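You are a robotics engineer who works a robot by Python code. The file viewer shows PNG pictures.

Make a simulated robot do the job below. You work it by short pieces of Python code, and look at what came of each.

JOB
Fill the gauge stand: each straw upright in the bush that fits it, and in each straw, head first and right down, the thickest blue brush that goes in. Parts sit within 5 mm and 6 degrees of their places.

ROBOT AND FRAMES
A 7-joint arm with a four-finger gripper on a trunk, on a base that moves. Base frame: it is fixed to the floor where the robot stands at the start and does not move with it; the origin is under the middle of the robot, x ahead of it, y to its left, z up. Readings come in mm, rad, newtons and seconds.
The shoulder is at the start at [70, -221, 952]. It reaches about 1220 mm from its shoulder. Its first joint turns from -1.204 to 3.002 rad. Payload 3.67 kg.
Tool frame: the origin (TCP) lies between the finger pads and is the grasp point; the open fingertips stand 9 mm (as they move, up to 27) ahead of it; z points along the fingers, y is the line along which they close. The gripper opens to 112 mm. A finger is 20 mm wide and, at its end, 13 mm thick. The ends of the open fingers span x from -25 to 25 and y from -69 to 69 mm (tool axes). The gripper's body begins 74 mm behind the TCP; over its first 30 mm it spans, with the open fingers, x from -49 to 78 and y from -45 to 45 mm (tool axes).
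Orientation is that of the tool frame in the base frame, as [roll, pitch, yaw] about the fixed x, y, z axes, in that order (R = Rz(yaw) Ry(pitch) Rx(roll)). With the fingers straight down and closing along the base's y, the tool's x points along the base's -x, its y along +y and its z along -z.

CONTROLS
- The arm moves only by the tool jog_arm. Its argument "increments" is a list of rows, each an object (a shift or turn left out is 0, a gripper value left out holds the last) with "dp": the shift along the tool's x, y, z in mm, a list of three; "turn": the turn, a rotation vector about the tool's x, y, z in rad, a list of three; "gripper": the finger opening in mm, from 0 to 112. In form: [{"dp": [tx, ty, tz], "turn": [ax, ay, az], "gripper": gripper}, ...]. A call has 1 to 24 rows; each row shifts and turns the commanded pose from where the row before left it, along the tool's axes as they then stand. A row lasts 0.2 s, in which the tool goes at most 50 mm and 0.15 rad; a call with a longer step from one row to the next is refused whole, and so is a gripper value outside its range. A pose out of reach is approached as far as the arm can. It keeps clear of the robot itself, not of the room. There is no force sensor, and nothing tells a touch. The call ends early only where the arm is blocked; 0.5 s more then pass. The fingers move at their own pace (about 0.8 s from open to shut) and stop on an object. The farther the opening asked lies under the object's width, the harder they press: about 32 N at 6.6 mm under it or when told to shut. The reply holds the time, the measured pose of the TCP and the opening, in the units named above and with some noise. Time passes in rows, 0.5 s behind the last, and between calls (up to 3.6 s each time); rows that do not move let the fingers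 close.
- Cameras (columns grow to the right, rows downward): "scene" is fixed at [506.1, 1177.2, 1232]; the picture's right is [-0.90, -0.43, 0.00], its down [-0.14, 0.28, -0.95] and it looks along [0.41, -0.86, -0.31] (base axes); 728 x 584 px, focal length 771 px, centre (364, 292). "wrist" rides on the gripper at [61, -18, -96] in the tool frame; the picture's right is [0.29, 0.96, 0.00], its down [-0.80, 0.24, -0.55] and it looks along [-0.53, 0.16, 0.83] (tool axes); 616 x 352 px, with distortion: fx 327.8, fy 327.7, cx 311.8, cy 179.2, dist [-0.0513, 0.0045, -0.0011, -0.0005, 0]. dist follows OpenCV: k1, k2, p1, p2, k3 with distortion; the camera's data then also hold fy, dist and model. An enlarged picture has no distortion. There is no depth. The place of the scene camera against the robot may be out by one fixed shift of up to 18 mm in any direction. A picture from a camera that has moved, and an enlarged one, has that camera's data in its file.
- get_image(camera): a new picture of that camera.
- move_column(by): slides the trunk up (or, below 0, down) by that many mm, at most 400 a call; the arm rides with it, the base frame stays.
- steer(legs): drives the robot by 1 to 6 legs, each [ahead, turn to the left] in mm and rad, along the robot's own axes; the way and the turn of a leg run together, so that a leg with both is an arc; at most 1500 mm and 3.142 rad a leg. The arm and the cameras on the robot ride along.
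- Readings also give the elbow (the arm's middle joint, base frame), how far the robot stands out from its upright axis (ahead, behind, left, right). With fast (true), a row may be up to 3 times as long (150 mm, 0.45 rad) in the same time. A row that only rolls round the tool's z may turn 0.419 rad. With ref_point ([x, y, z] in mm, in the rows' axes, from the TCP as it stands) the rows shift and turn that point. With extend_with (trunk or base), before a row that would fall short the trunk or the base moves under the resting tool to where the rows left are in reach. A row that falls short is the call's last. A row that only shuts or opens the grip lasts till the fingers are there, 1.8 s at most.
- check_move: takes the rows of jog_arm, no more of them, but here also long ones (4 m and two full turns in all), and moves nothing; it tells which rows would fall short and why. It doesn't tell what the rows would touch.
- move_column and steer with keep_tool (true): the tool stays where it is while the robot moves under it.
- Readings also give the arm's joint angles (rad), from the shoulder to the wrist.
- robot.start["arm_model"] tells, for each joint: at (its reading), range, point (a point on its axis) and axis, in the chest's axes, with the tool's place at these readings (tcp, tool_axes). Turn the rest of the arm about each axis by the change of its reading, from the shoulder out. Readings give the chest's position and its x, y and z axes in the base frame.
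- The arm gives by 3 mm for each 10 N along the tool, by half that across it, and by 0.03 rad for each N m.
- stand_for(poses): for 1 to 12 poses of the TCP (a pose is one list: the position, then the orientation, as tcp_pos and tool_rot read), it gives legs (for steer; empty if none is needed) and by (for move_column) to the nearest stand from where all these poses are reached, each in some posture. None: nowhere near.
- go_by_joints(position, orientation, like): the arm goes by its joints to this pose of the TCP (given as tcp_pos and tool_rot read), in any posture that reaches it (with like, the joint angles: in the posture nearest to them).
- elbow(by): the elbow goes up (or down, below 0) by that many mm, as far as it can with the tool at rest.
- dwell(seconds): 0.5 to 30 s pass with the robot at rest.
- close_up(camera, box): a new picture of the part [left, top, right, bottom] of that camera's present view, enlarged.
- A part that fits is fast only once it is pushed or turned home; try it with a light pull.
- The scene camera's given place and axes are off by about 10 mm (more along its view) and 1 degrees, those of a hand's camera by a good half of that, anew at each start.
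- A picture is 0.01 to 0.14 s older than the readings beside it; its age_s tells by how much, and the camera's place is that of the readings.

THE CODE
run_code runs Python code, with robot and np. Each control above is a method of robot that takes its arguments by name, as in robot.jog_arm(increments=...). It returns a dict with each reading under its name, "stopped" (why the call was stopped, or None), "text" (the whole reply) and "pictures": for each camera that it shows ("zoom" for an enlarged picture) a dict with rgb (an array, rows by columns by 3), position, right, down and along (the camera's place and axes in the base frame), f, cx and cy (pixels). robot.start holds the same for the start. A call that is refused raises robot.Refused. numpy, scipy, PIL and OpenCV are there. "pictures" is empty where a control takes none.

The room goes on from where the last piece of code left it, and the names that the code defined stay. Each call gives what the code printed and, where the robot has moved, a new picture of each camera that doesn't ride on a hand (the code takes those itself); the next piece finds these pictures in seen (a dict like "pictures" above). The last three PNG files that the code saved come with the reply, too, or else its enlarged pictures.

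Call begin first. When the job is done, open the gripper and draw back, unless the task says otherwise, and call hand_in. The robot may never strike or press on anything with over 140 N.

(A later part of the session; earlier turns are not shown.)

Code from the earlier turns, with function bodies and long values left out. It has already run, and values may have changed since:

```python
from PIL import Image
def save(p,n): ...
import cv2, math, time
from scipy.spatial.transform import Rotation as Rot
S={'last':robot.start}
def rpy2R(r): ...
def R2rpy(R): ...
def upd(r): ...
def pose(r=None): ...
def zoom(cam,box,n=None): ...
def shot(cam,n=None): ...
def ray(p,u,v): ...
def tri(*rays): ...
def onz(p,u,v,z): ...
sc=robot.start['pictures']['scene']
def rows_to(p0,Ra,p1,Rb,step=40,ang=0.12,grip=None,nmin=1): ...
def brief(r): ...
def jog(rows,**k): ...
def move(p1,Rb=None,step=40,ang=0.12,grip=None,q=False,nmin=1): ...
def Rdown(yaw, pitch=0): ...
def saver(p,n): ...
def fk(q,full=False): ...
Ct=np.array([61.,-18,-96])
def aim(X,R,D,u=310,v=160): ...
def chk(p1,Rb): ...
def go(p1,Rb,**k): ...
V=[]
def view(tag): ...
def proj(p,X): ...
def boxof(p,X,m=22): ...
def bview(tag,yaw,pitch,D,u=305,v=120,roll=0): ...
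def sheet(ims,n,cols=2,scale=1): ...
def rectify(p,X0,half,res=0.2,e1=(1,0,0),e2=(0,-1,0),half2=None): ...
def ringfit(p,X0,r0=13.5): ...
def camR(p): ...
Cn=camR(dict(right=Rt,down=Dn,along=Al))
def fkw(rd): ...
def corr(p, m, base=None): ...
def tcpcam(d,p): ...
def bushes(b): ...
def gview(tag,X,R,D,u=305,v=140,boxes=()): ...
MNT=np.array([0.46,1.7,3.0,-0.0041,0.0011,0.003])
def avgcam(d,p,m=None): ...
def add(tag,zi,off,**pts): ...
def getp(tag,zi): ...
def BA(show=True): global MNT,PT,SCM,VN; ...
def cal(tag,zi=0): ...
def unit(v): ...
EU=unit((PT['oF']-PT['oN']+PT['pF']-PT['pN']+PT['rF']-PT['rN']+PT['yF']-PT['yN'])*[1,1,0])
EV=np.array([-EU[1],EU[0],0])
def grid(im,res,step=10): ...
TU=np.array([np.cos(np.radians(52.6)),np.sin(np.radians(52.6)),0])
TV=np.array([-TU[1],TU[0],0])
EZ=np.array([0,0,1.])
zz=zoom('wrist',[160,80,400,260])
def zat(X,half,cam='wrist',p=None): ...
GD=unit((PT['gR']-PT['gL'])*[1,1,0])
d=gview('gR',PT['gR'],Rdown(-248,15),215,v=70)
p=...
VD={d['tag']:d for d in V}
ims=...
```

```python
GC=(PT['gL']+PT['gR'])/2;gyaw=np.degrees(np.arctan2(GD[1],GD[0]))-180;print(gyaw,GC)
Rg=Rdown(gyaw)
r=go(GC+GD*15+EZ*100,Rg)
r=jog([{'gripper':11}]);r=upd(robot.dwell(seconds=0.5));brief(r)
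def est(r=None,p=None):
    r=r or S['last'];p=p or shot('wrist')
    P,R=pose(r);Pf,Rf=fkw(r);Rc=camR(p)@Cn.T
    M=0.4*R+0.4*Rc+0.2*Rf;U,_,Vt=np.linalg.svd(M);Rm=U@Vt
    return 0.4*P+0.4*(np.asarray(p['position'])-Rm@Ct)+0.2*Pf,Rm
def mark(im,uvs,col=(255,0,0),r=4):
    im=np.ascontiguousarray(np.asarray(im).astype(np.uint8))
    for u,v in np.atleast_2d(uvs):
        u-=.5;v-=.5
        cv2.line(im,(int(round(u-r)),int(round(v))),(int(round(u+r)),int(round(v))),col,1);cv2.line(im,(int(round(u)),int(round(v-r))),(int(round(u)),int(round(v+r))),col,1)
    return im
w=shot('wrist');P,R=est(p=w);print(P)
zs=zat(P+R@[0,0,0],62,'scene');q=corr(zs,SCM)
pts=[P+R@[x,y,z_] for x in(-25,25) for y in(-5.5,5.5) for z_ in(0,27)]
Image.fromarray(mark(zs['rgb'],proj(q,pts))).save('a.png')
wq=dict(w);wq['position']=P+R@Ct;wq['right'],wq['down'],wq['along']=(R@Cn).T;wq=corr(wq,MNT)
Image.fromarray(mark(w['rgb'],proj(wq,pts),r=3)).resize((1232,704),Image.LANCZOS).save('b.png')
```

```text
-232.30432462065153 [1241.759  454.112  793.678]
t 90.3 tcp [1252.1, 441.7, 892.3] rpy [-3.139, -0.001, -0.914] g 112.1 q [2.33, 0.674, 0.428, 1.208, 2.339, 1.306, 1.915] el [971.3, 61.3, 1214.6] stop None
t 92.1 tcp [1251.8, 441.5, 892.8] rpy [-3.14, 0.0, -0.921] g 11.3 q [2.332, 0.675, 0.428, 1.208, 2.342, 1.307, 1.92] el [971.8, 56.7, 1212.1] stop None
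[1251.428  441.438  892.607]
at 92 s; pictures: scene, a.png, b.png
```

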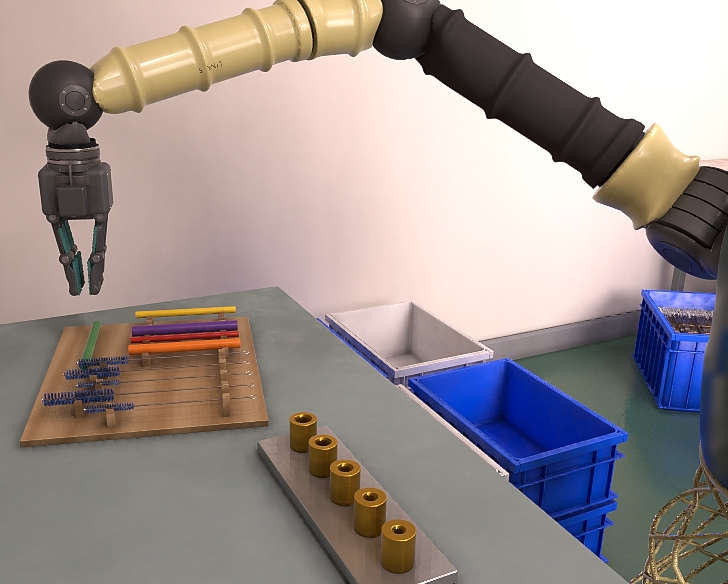

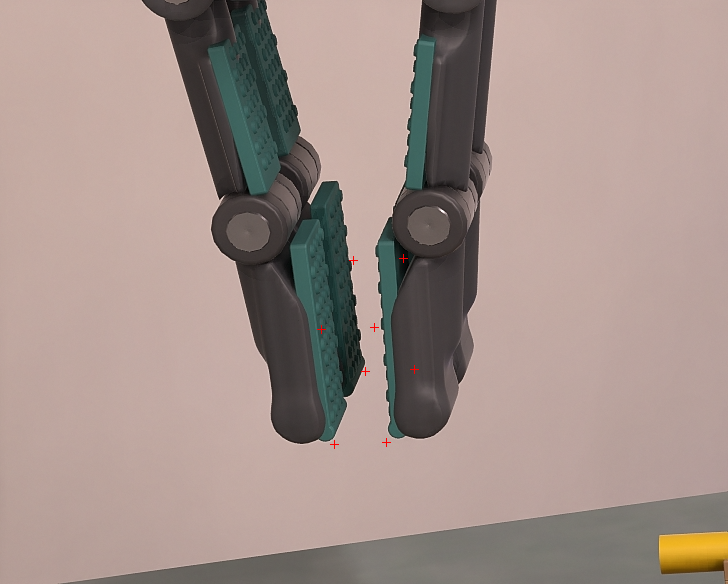

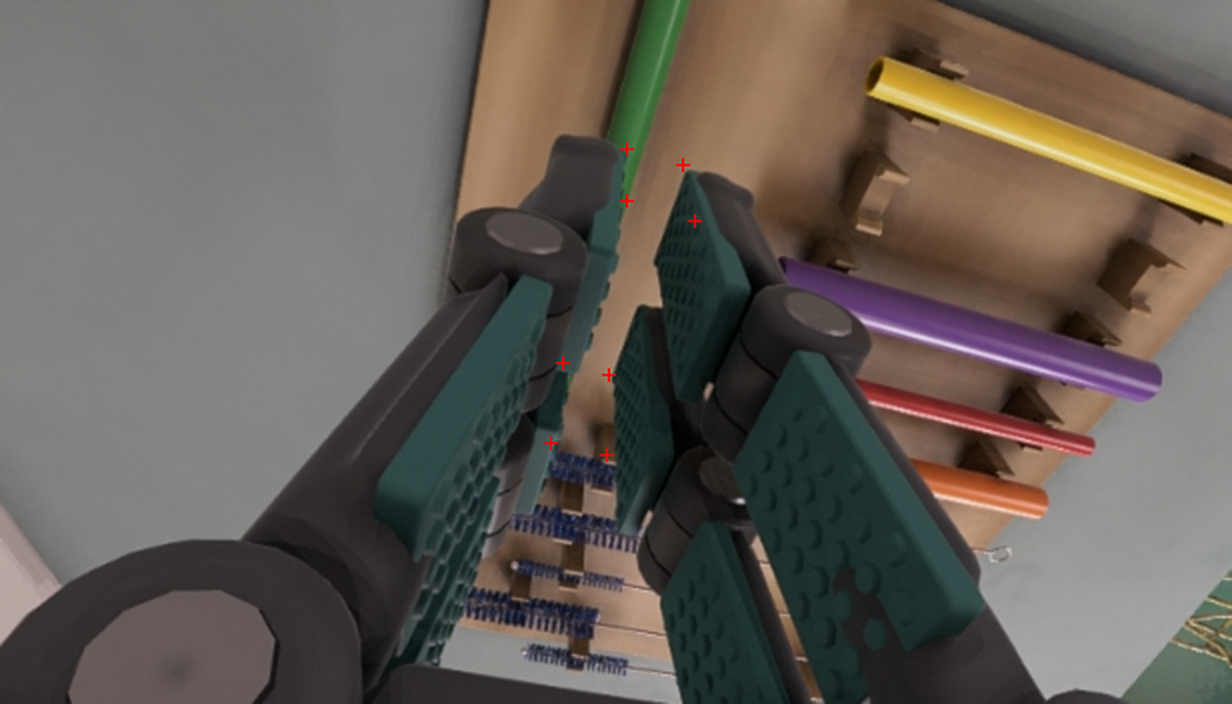

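```python
def delta(dP=(0,0,0),dRv=(0,0,0),n=1,grip=None,R=None,ref=None):
    # world-frame shift and world-frame rotation vector
    R=pose()[1] if R is None else R
    rows=rows_to(np.zeros(3),R,np.array(dP,float),Rot.from_rotvec(dRv).as_matrix()@R,40,0.12,grip,n)
    return jog(rows)
def fine(Pt,Rt_,it=3,tol=0.6,q=False):
    for i in range(it+1):
        upd(robot.dwell(seconds=0.5));P,R=est();e=np.array(Pt)-P;er=Rot.from_matrix(Rt_@R.T).as_rotvec()
        if not q: print('  err',e,er*1000)
        if (np.abs(e).max()<tol and np.abs(er).max()<0.0025) or i==it: break
        delta(e,er,R=R)
    return P,R
def grip(g):
    r=jog([{'gripper':float(g)}]);print('grip',g,'->',r['grip_width']);return r
def scn(X,half=62,n=None,pts=None):
    zs=zat(X,half,'scene');q=corr(zs,SCM)
    if n: Image.fromarray(mark(zs['rgb'],proj(q,pts)) if pts is not None else np.asarray(zs['rgb']).astype(np.uint8)).save(n)
    return q
grip(26)
Pg=GC+GD*15;Pg[2]=822
move(Pg,Rg,step=20)
P,R=fine(Pg,Rg)
scn(Pg-EZ*15,62,'a.png');shot('wrist','b.png')
```

```text
grip 26 -> 26.3
t 94.1 tcp [1250.9, 441.6, 822.9] rpy [3.141, 0.0, -0.911] g 26.3 q [2.264, 0.691, 0.424, 1.244, 2.32, 1.215, 1.929] el [987.5, 65.6, 1189.9] stop None
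  err [ 0.075 -0.34  -0.566] [-0.263 -0.087 -1.551]
at 95 s; pictures: scene, a.png, b.png
```

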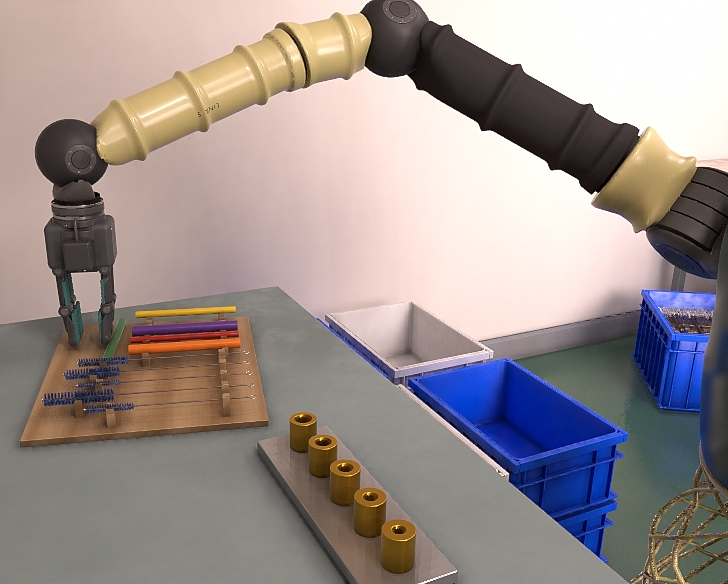

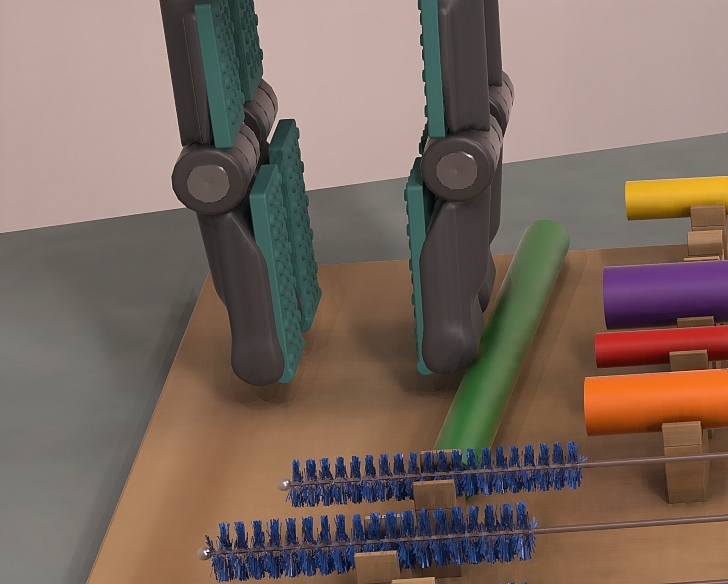

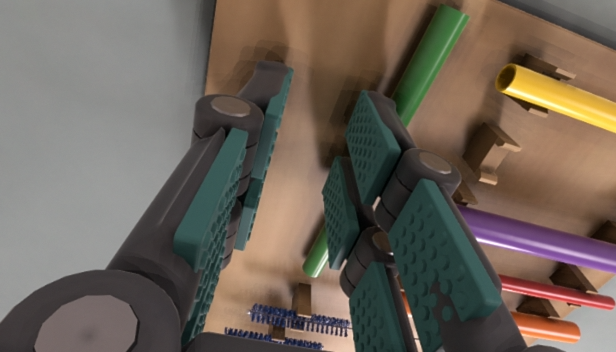

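```python
q1=scn(Pg-EZ*15,62)
delta([0,0,70],n=3)
q2=scn(Pg-EZ*15,62);upd(robot.dwell(seconds=2));q3=scn(Pg-EZ*15,62)
d=view('g2')
sheet([q1['rgb'],q2['rgb'],q3['rgb'],d['pic']['rgb']],'a.png',2,0.8)
```

```text
at 98 s; pictures: scene, a.png
```

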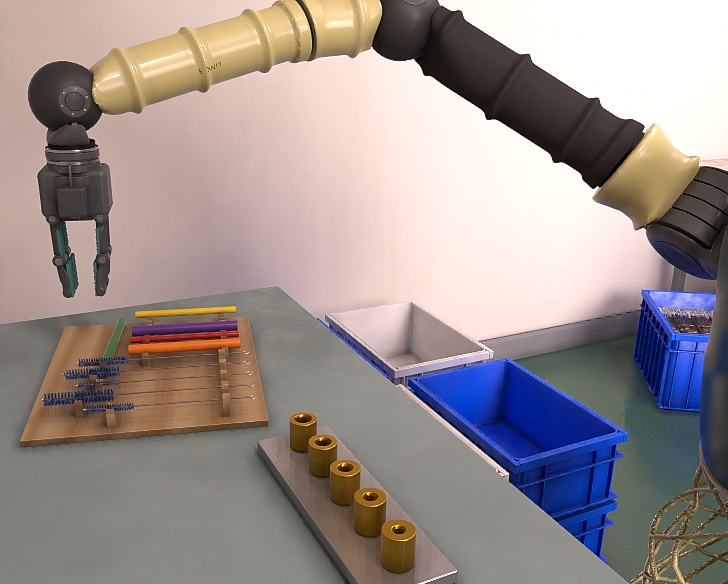

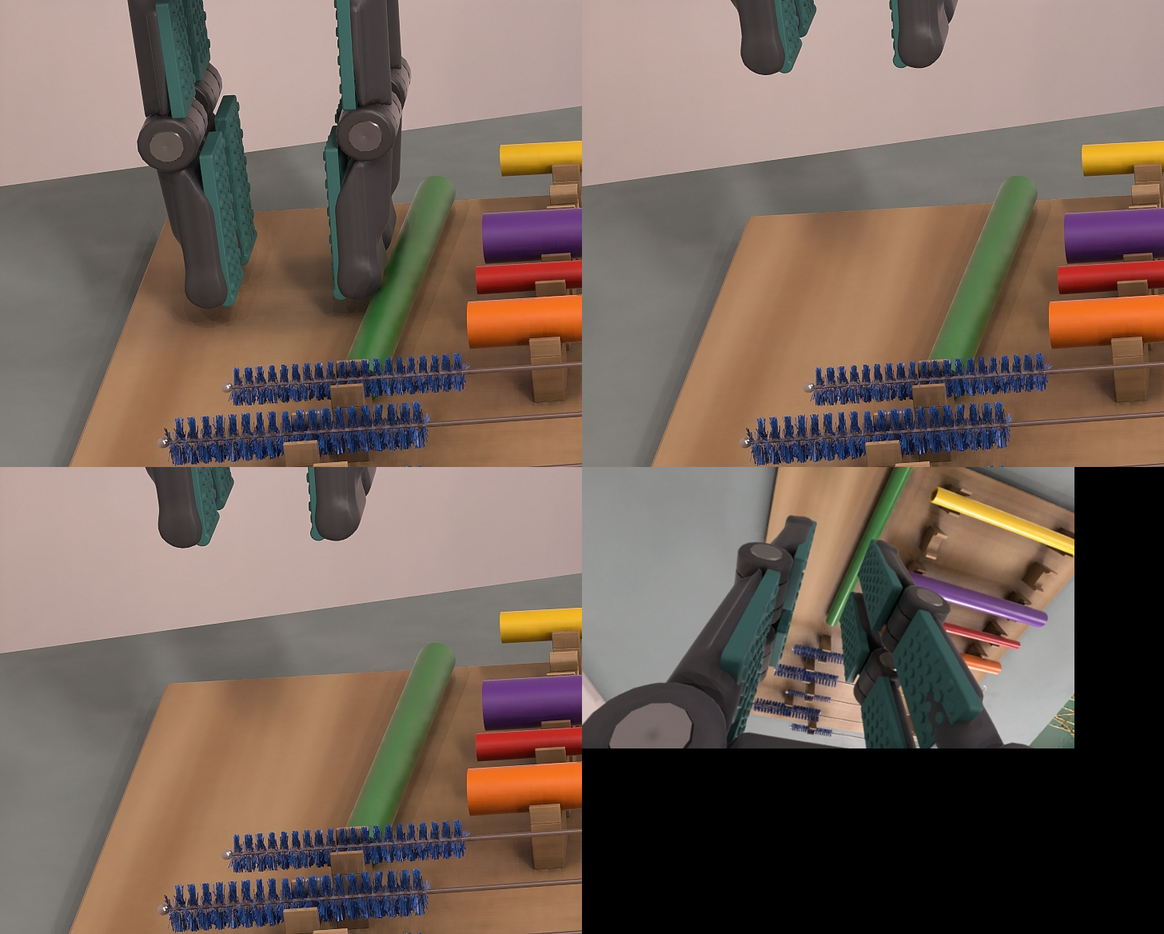

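```python
BY=37.8
STR={k:dict(N=PT[k+'N'].copy(),F=PT[k+'F'].copy()) for k in 'orpy'}
for k,w_,b_ in (('p',14.6,0),('o',12.9,1),('y',9.5,3),('r',7.8,4)):
    s_=STR[k];s_['w']=w_;s_['b']=b_;s_['C']=(s_['N']+s_['F'])/2;s_['C'][2]=807.8
def path(poses,step=40,ang=0.12,grip_=None,check=True):
    p0,Ra=pose();rows=[];crow=[]
    for p1,Rb in poses:
        p1=np.array(p1,float);rows+=rows_to(p0,Ra,p1,Rb,step,ang,grip_);crow+=rows_to(p0,Ra,p1,Rb,200,0.45);p0,Ra=p1,Rb
    if check:
        t=robot.check_move(increments=crow)['text']
        if 'every row is in reach' not in t: print('NOT MOVED',t);return None
    r=jog(rows);brief(r);return r
def wcam(w,P,R):
    wq=dict(w);wq['position']=P+R@Ct;wq['right'],wq['down'],wq['along']=(R@Cn).T;return corr(wq,MNT)
def wover(pts,n,scale=2):
    w=shot('wrist');P,R=est(p=w);wq=wcam(w,P,R)
    im=np.array(Image.fromarray(np.asarray(w['rgb']).astype(np.uint8)).resize((616*scale,352*scale),Image.LANCZOS))
    im=mark(im,proj(wq,pts)*scale,(0,255,255),5)
    if n: Image.fromarray(im).save(n)
    return wq
s_=STR['y'];G=s_['C']-EU*14
r=path([(G+[0,0,130],Rdown(-140)),(G+[0,0,130],Rdown(-50)),(G+[0,0,80],Rdown(BY))],grip_=24)
wover([s_['N'],s_['F'],s_['C'],STR['p']['N'],STR['p']['F']],'a.png')
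scn(s_['C'],80,'b.png',[s_['N'],s_['F'],STR['p']['N'],STR['p']['F']]);
```

```text
t 106.6 tcp [1169.9, 316.9, 887.8] rpy [3.139, 0.0, -2.475] g 23.9 q [2.367, 1.131, 0.82, 1.641, 1.881, 1.543, -2.508] el [1009.0, -135.2, 1110.7] stop None
at 107 s; pictures: scene, a.png, b.png
```

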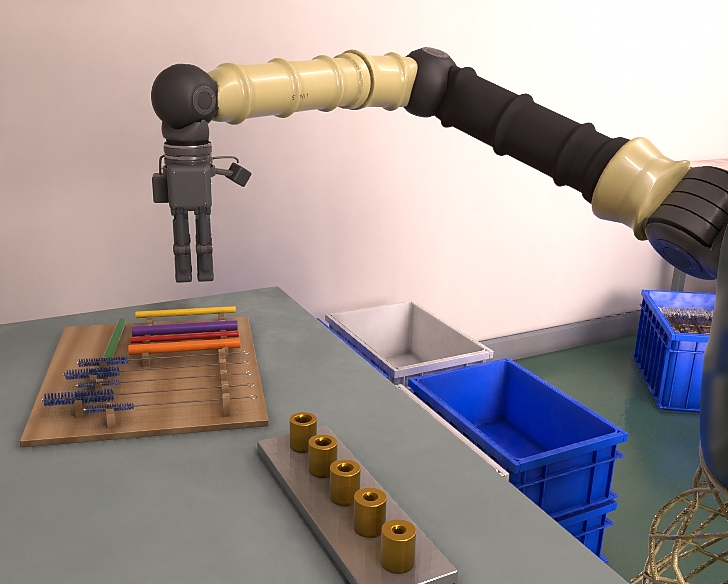

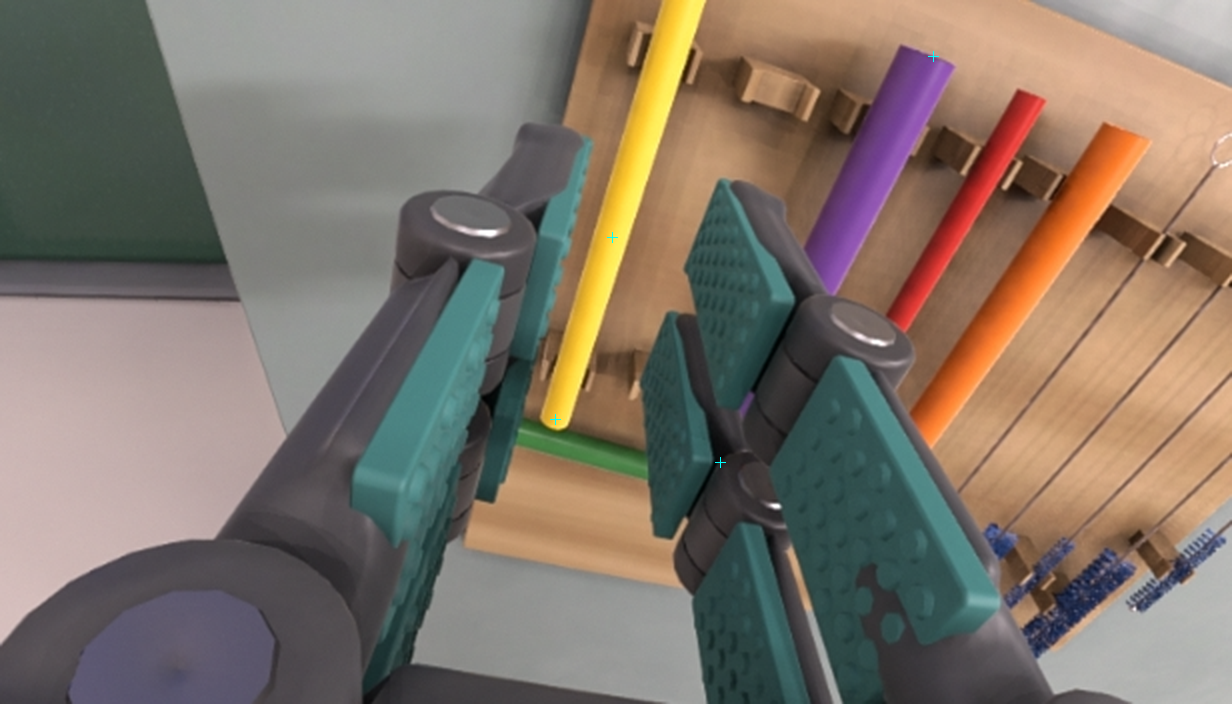

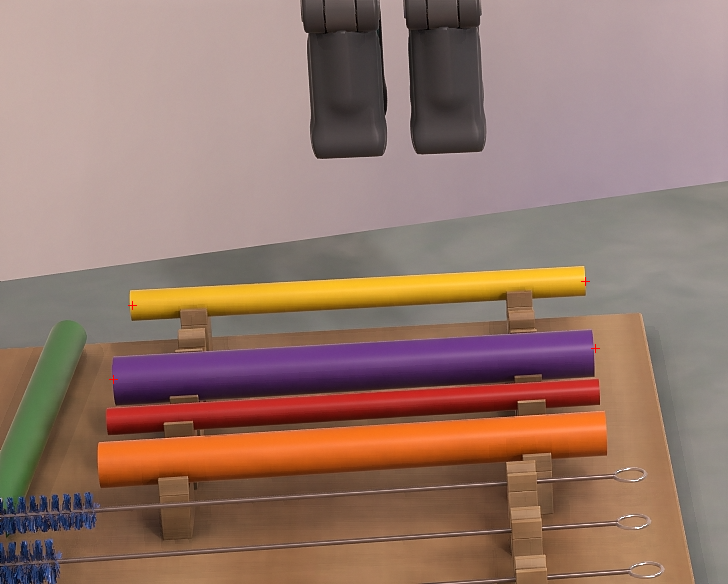

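```python
Rp=Rdown(BY)
G=s_['C']-EU*14+EZ*10
move(G+EZ*25,Rp,step=25);fine(G+EZ*25,Rp,it=2)
delta([0,0,-25],n=3);P,R=fine(G,Rp,it=1,tol=0.8)
wover([s_['N'],s_['F'],s_['C']],'a.png')
scn(s_['C'],80,'b.png',[s_['N'],s_['F']]);
```

```text
t 107.4 tcp [1170.3, 318.3, 841.6] rpy [-3.138, 0.0, -2.483] g 23.9 q [2.323, 1.138, 0.798, 1.665, 1.85, 1.48, -2.487] el [1011.8, -133.5, 1097.7] stop None
  err [-1.536  0.259  1.863] [3.897 1.826 2.385]
  err [ 1.474 -0.219 -0.44 ] [4.147 2.386 2.637]
  err [-1.461  0.105  0.268] [-3.958 -2.418  2.195]
  err [-0.366 -0.071  0.196] [-3.687 -1.808  2.353]
  err [-0.446 -0.087  0.252] [-3.612 -1.841  2.382]
at 112 s; pictures: scene, a.png, b.png
```

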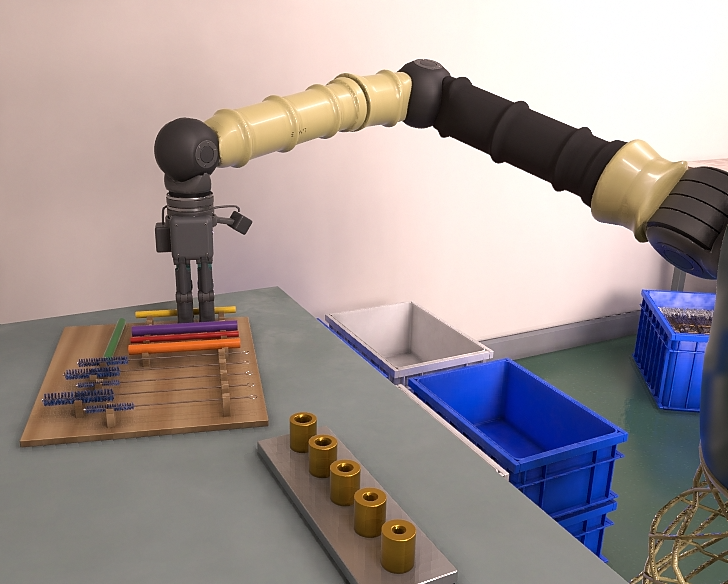

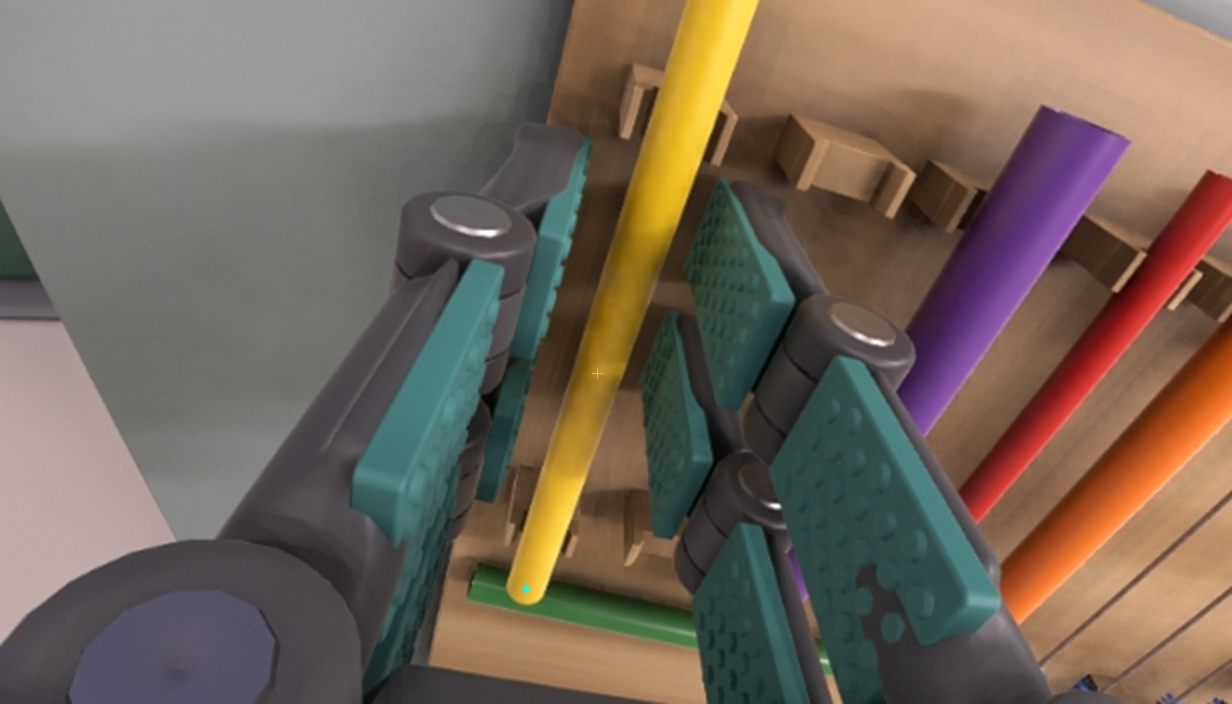

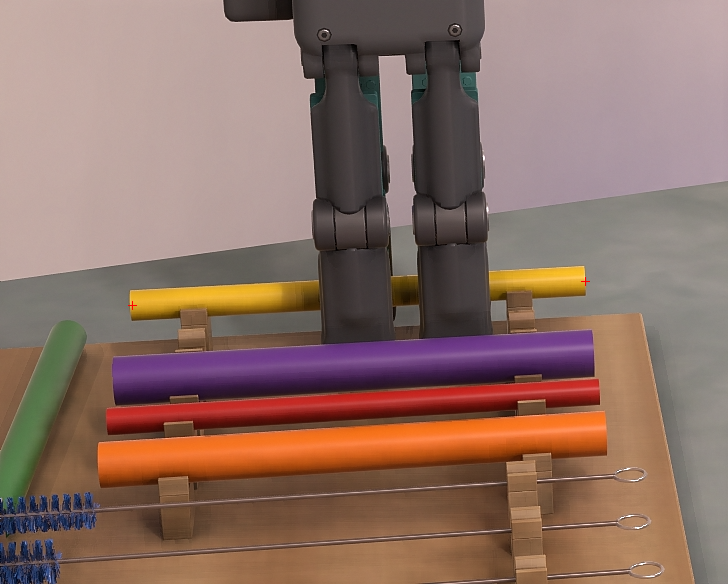

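```python
grip(4);upd(robot.dwell(seconds=0.5));P,R=est()
H=dict(tip=R.T@(s_['F']-P),top=R.T@(s_['N']-P));print(H)
delta([0,0,25],n=3);r=delta([0,0,85],n=3);brief(r)
upd(robot.dwell(seconds=0.5));P,R=est()
H=dict(tip=np.array([-84.,0,10]),top=np.array([56.,0,10]))
pts=[P+R@H['tip'],P+R@H['top']]
wover(pts,'a.png');scn(P,80,'b.png',pts);
print(robot.check_move(increments=rows_to(P,R,P,Rdown(-52),200,0.45))['text'])
```

```text
grip 4 -> 9.0
{'tip': array([-83.666,  -0.622,  11.559]), 'top': array([56.558, -0.144, 10.824])}
t 115.8 tcp [1168.4, 322.2, 927.7] rpy [3.142, -0.002, -2.477] g 9.0 q [2.405, 1.105, 0.833, 1.613, 1.911, 1.595, -2.513] el [1004.5, -130.1, 1128.3] stop None
every row is in reach
at 116 s; pictures: scene, a.png, b.png
```

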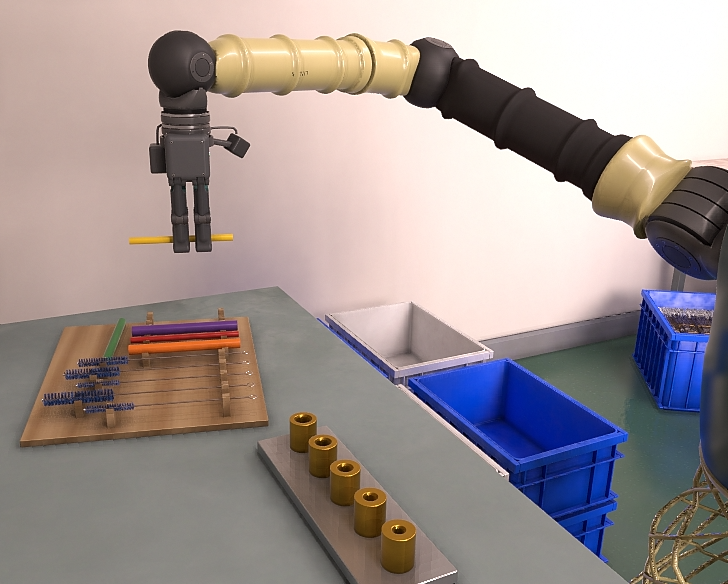

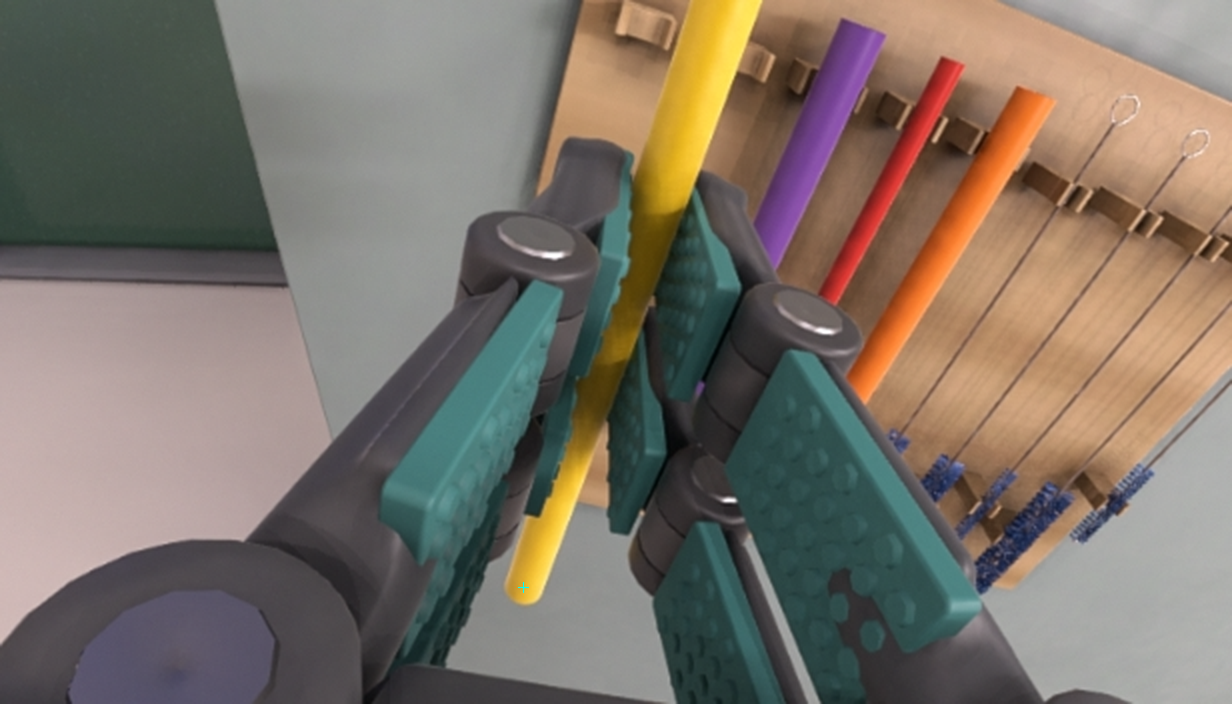

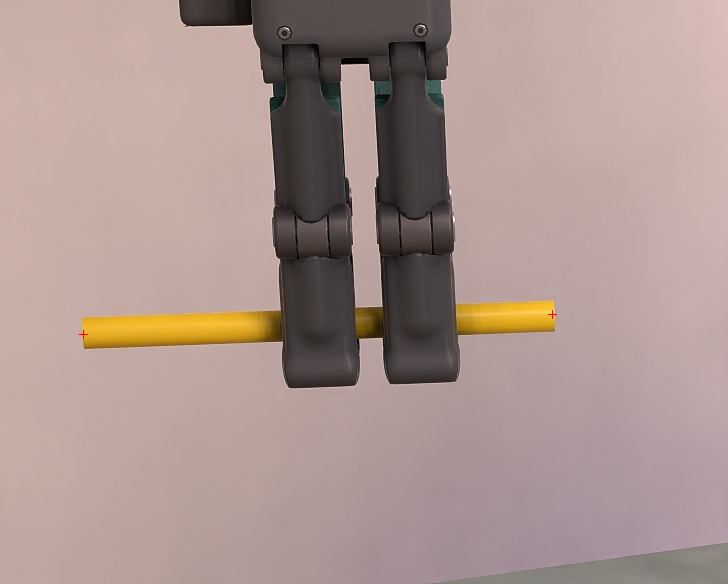

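```python
BU=np.array([PT['B%d'%k] for k in range(5)])
Rv=Rdown(BY-180,-90);print(Rv)
def carry(tipX,tipT,zsafe=1080):
    P,R=pose();Pe=np.array(tipX)-Rv@tipT
    Pm=np.array([1000,450,zsafe]);Ph=np.array([Pe[0],Pe[1],max(Pe[2],zsafe)])
    return path([((P+Pm)/2*[1,1,0]+[0,0,zsafe-50],Rdown(BY-60)),(Pm,Rdown(BY-180)),((Pm+Ph)/2,Rdown(BY-180,-55)),(Ph,Rv),(Pe,Rv)])
r=carry(BU[3]+EZ*60,H['tip'])
if r:
    upd(robot.dwell(seconds=0.5));P,R=est();pts=[P+R@H['tip'],P+R@H['top'],BU[3]]
    wover(pts+list(BU),'a.png');scn(pts[0]+EZ*30,140,'b.png',pts)
```

```text
[[ 0.     0.613  0.79 ]
 [ 0.    -0.79   0.613]
 [ 1.     0.    -0.   ]]
t 126.1 tcp [733.2, 632.1, 970.7] rpy [0.921, -1.568, 2.878] g 9.0 q [2.464, 0.079, 0.77, 2.236, 0.738, 1.644, 2.499] el [753.8, 259.0, 1340.5] stop None
at 127 s; pictures: scene, a.png, b.png
```

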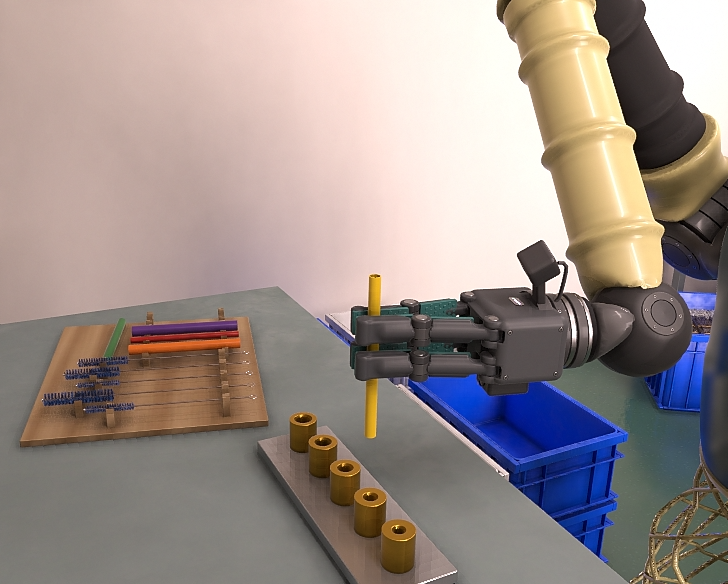

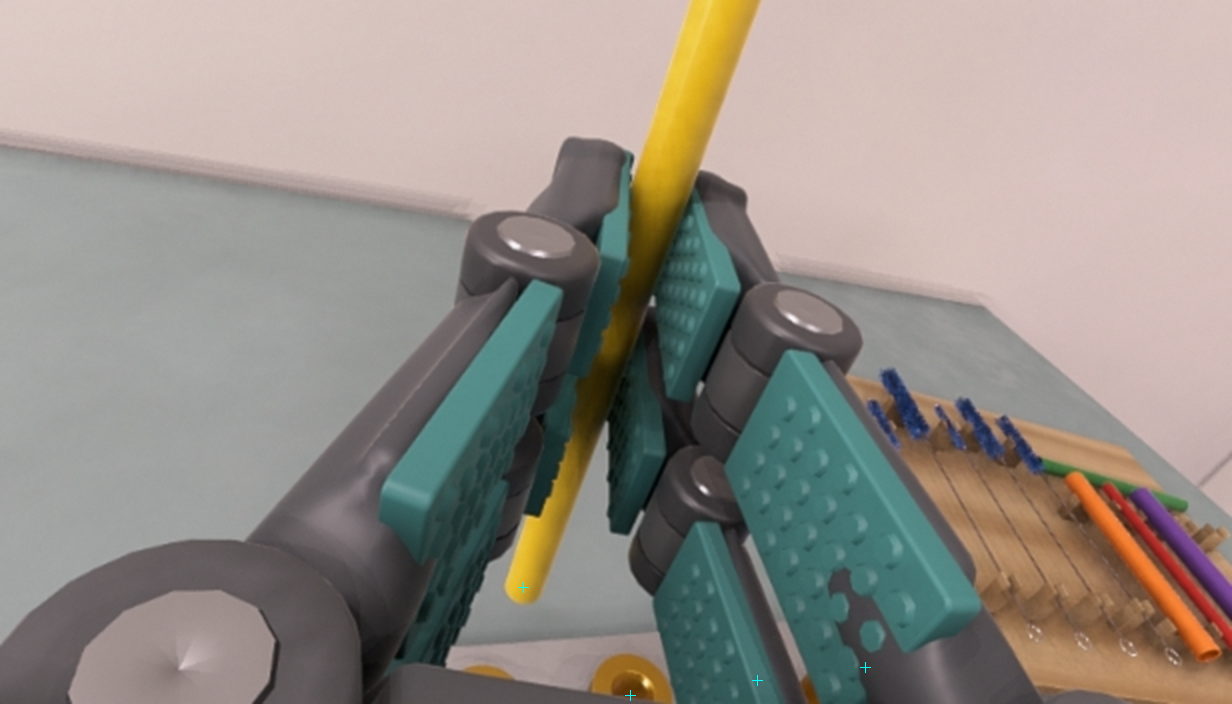

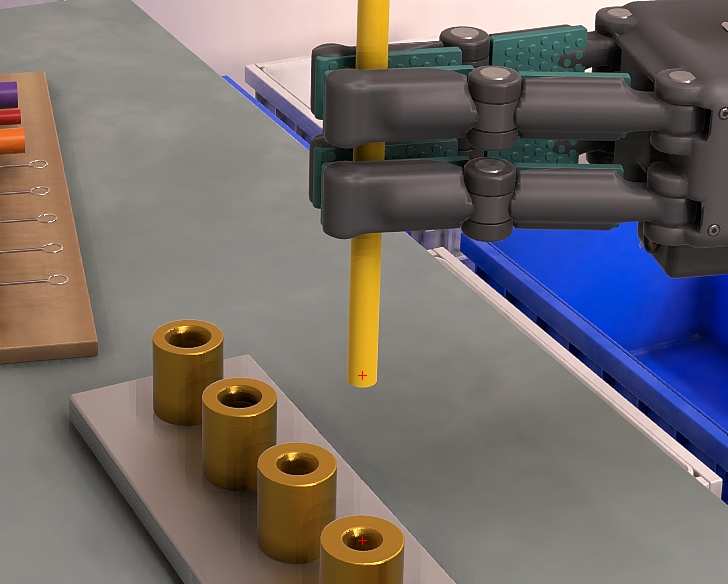

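```python
SCP=corr(sc,SCM)['position']
def side(X):
    d=unit((np.asarray(X)-SCP)*[1,1,0]);return np.array([d[1],-d[0],0]),d   # picture right, horizontal depth
def face(X,hw=20,hh=30,res=0.1,dz=0,half=62,line=True):
    X=np.asarray(X,float);e,dd=side(X);q=scn(X+EZ*dz,half);im=rectify(q,X+EZ*dz,hw,res,e,-EZ,hh);raw=im.copy()
    if line:
        c=int(round(hw/res));im[::4,c]=(255,0,0) ;r_=int(round((hh+dz)/res))
        if 0<=r_<im.shape[0]: im[r_,::4]=(255,0,0)
    return grid(im,res,5),raw,q
def tipto(X,tipT,it=2,tol=0.4,n=1):
    for i in range(it+1):
        upd(robot.dwell(seconds=0.5));P,R=est();e=np.asarray(X)-(P+R@tipT)
        print('  tip err',e,'lean mrad',(R[:,0][:2]*1000).round(1))
        if np.abs(e).max()<tol or i==it: break
        delta(e,R=R,n=max(n,int(np.linalg.norm(e)/20)+1))
    return P,R
def wzoom(X,half=52,pts=None):
    w=shot('wrist');P,R=est(p=w);wq=wcam(w,P,R);zs=zat(X,half,p=wq);q=wcam(zs,P,R)
    return (mark(zs['rgb'],proj(q,pts),(0,255,255),5) if pts is not None else zs['rgb']),q
P,R=tipto(BU[3]+EZ*5,H['tip'])
f,raw,q=face(BU[3],20,35,0.1,20)
wz,_=wzoom(BU[3],60,[BU[3],P+R@H['tip']])
sheet([f,wz],'a.png')
```

```text
tip err [ -1.238  -0.286 -56.954] lean mrad [-3.5  0.2]
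  tip err [-0.772  1.155  2.076] lean mrad [-3. -0.]
  tip err [-0.359 -0.933  0.341] lean mrad [-3.2 -0.7]
at 130 s; pictures: scene, a.png
```

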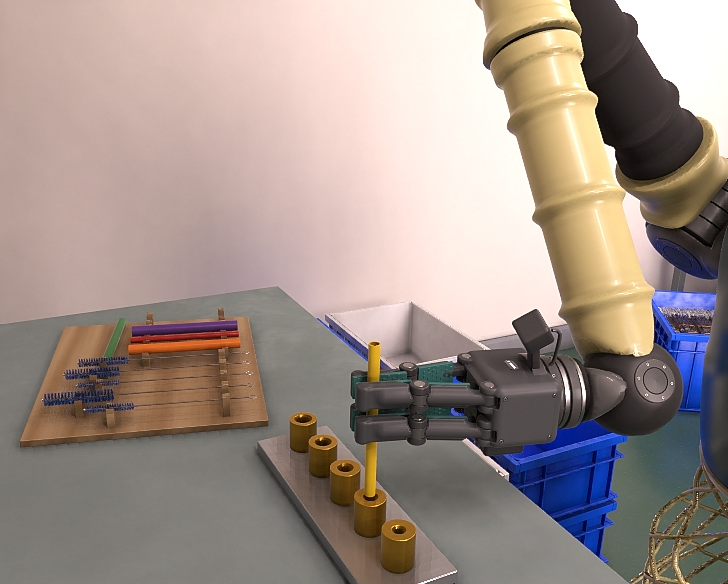

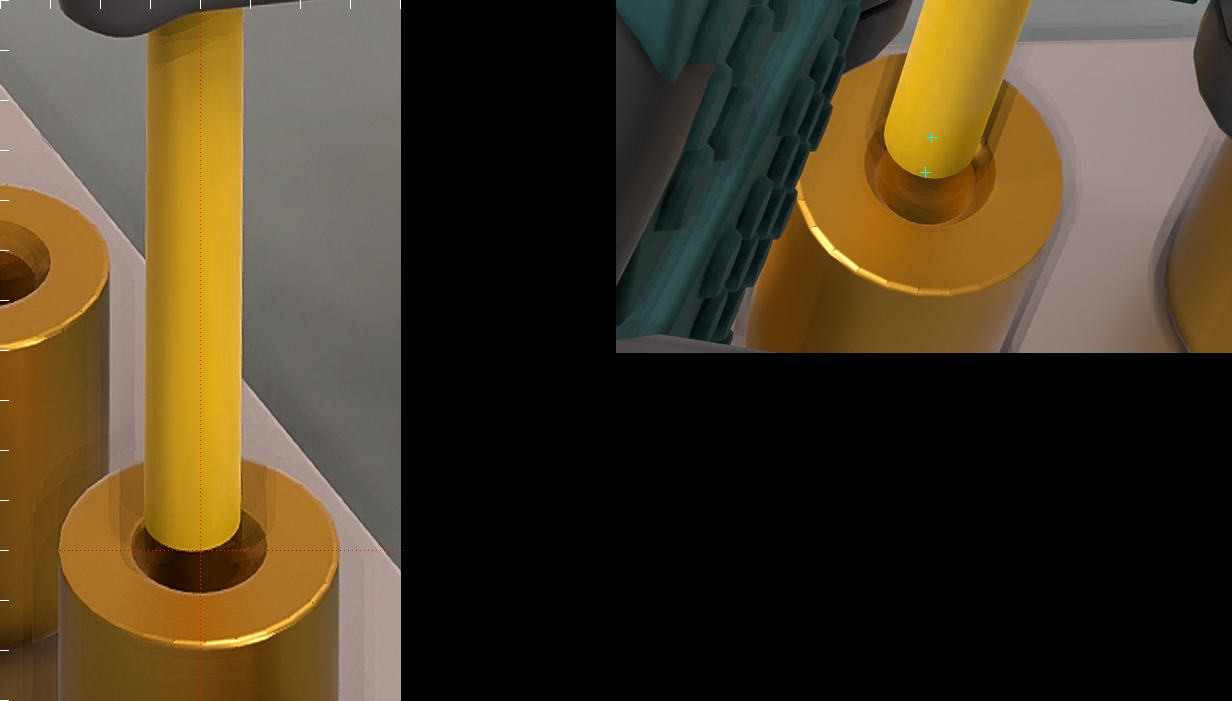

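```python
e_,d_=side(BU[3])
delta(e_*0.6+d_*0.6+[0,0,-7],n=3)
delta([0,0,-20],n=5)
upd(robot.dwell(seconds=0.5));P,R=est();print(P+R@H['tip']-BU[3],R[:,0])
f,raw,q=face(BU[3],25,95,0.2,35,half=120)
wz,_=wzoom(BU[3],100,[BU[3],P+R@H['tip']])
print(P+R@H['top']-BU[3])
sheet([f,wz],'a.png')
```

```text
[ -0.812   0.414 -20.023] [-0.007 -0.003  1.   ]
[ -1.813   0.001 119.973]
at 132 s; pictures: scene, a.png
```

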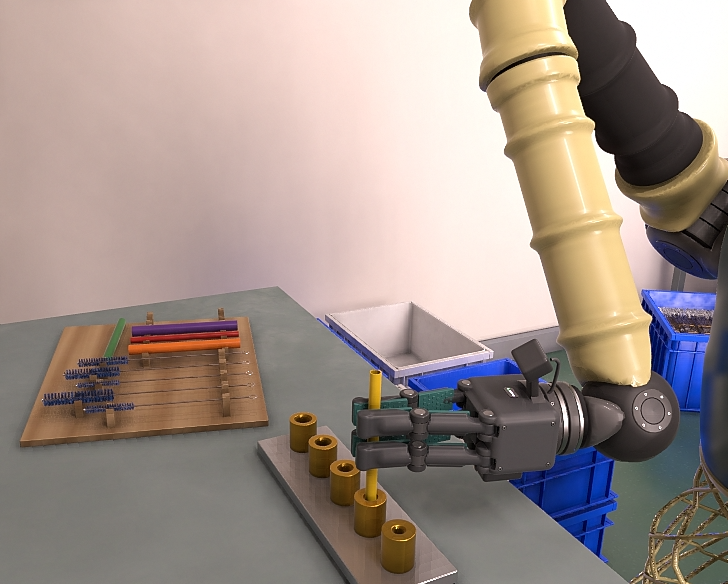

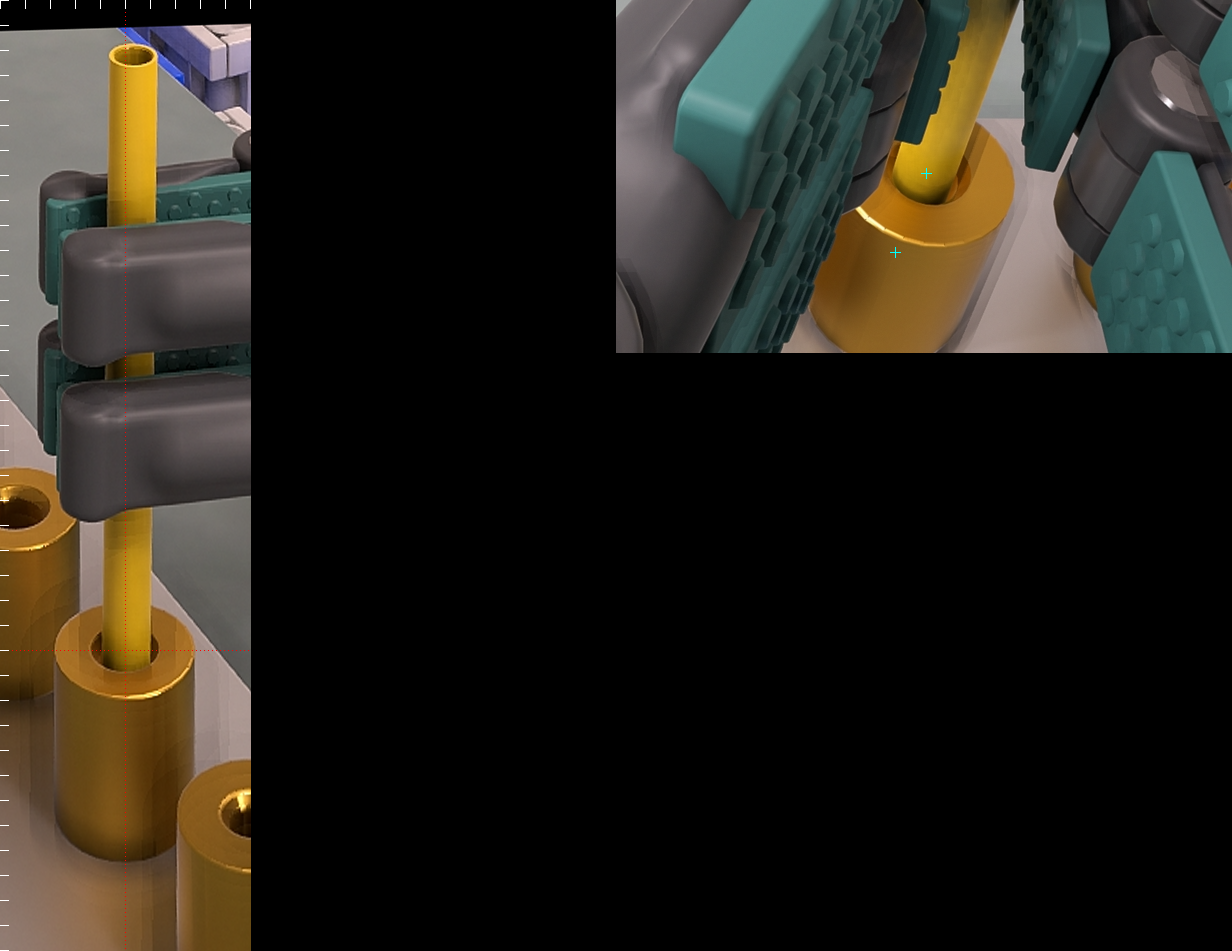

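```python
delta(-e_*0.7+[0,0,-9],n=3)
upd(robot.dwell(seconds=0.5));P,R=est();print(P+R@H['tip']-BU[3],R[:,0])
f1,raw,q=face(BU[3],25,95,0.2,35,half=120)
grip(26);upd(robot.dwell(seconds=0.5))
f2,raw,q=face(BU[3],25,95,0.2,35,half=120)
sheet([f1,f2],'a.png')
```

```text
[  0.049   0.068 -29.94 ] [-0.005 -0.003  1.   ]
grip 26 -> 26.6
at 135 s; pictures: scene, a.png
```

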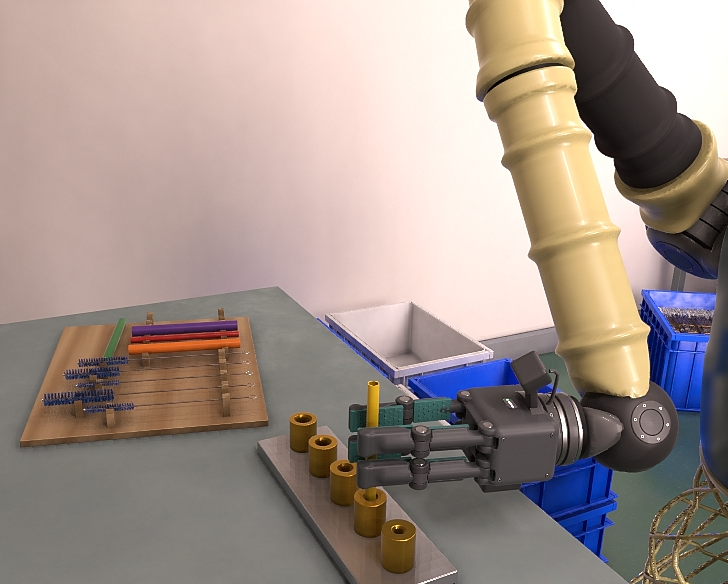

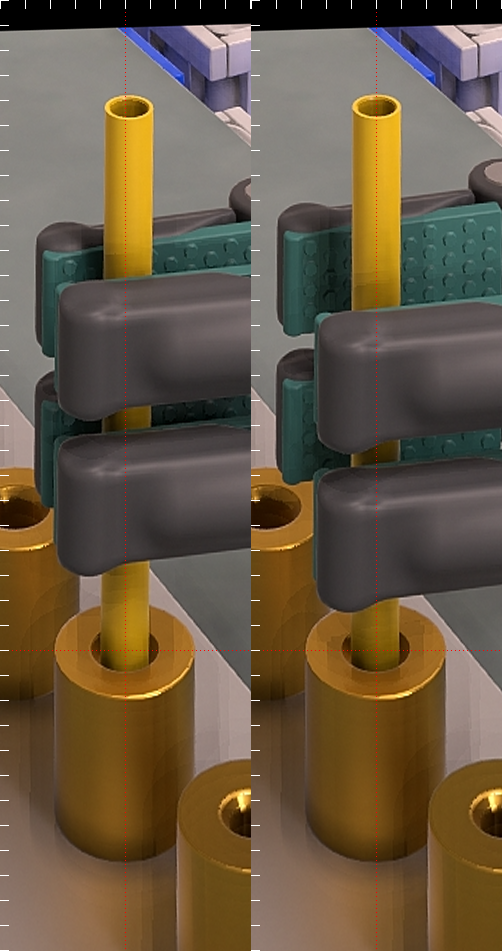

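```python
ims=[];th=np.linspace(0,2*np.pi,24,endpoint=False)
for tag,k,rb in (('b2',0,7.55),('b2',2,5.85),('b3',1,6.7),('b3',2,5.85),('b3',3,5.0),('b0',0,7.55),('b4',3,5.0),('b5',3,5.0)):
    q=cal(tag);im=rectify(q,BU[k],15,0.1)
    for dep,col in ((28,(0,255,0)),(32,(255,0,0)),(38,(0,255,255))):
        X=BU[k]+np.stack([rb*np.cos(th),rb*np.sin(th),-dep+0*th],1);o=q['position'];Y=o+(X-o)*((BU[k][2]-o[2])/(X[:,2]-o[2]))[:,None]-BU[k]
        for x,y,_ in Y: cv2.circle(im,(int(round(150+x*10)),int(round(150-y*10))),1,col,-1)
    ims.append(np.clip(im*1.3,0,255))
sheet(ims,'a.png',4)
```

```text
at 135 s; pictures: a.png
```

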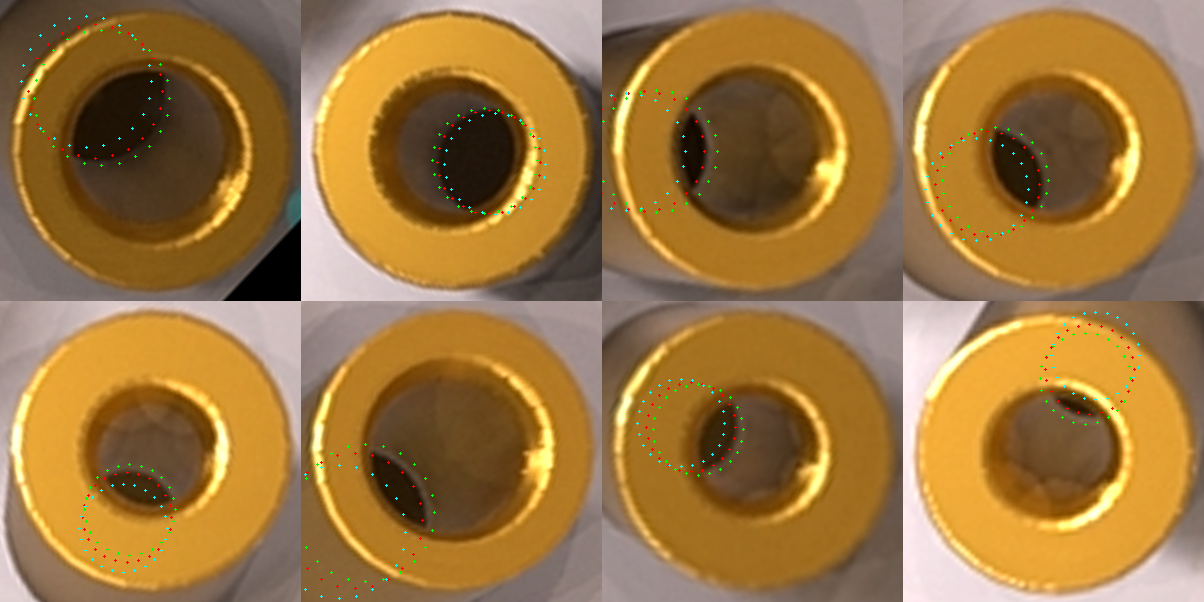

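```python
grip(6.5);delta([0,0,-2.5],n=2);upd(robot.dwell(seconds=0.5));P,R=est();print(P+R@H['tip']-BU[3],R[:,0])
f1,_,_=face(BU[3]+EZ*108,12,10,0.05)
grip(26);upd(robot.dwell(seconds=0.5))
f2,_,_=face(BU[3]+EZ*108,12,10,0.05)
P,R=pose();delta(-R[:,2]*45,n=3)
f3,_,_=face(BU[3]+EZ*108,12,10,0.05)
sheet([f1,f2,f3],'a.png',3,0.8)
```

```text
grip 6.5 -> 9.1
[ -1.012  -0.846 -31.214] [-0.01   0.004  1.   ]
grip 26 -> 26.5
at 140 s; pictures: scene, a.png
```

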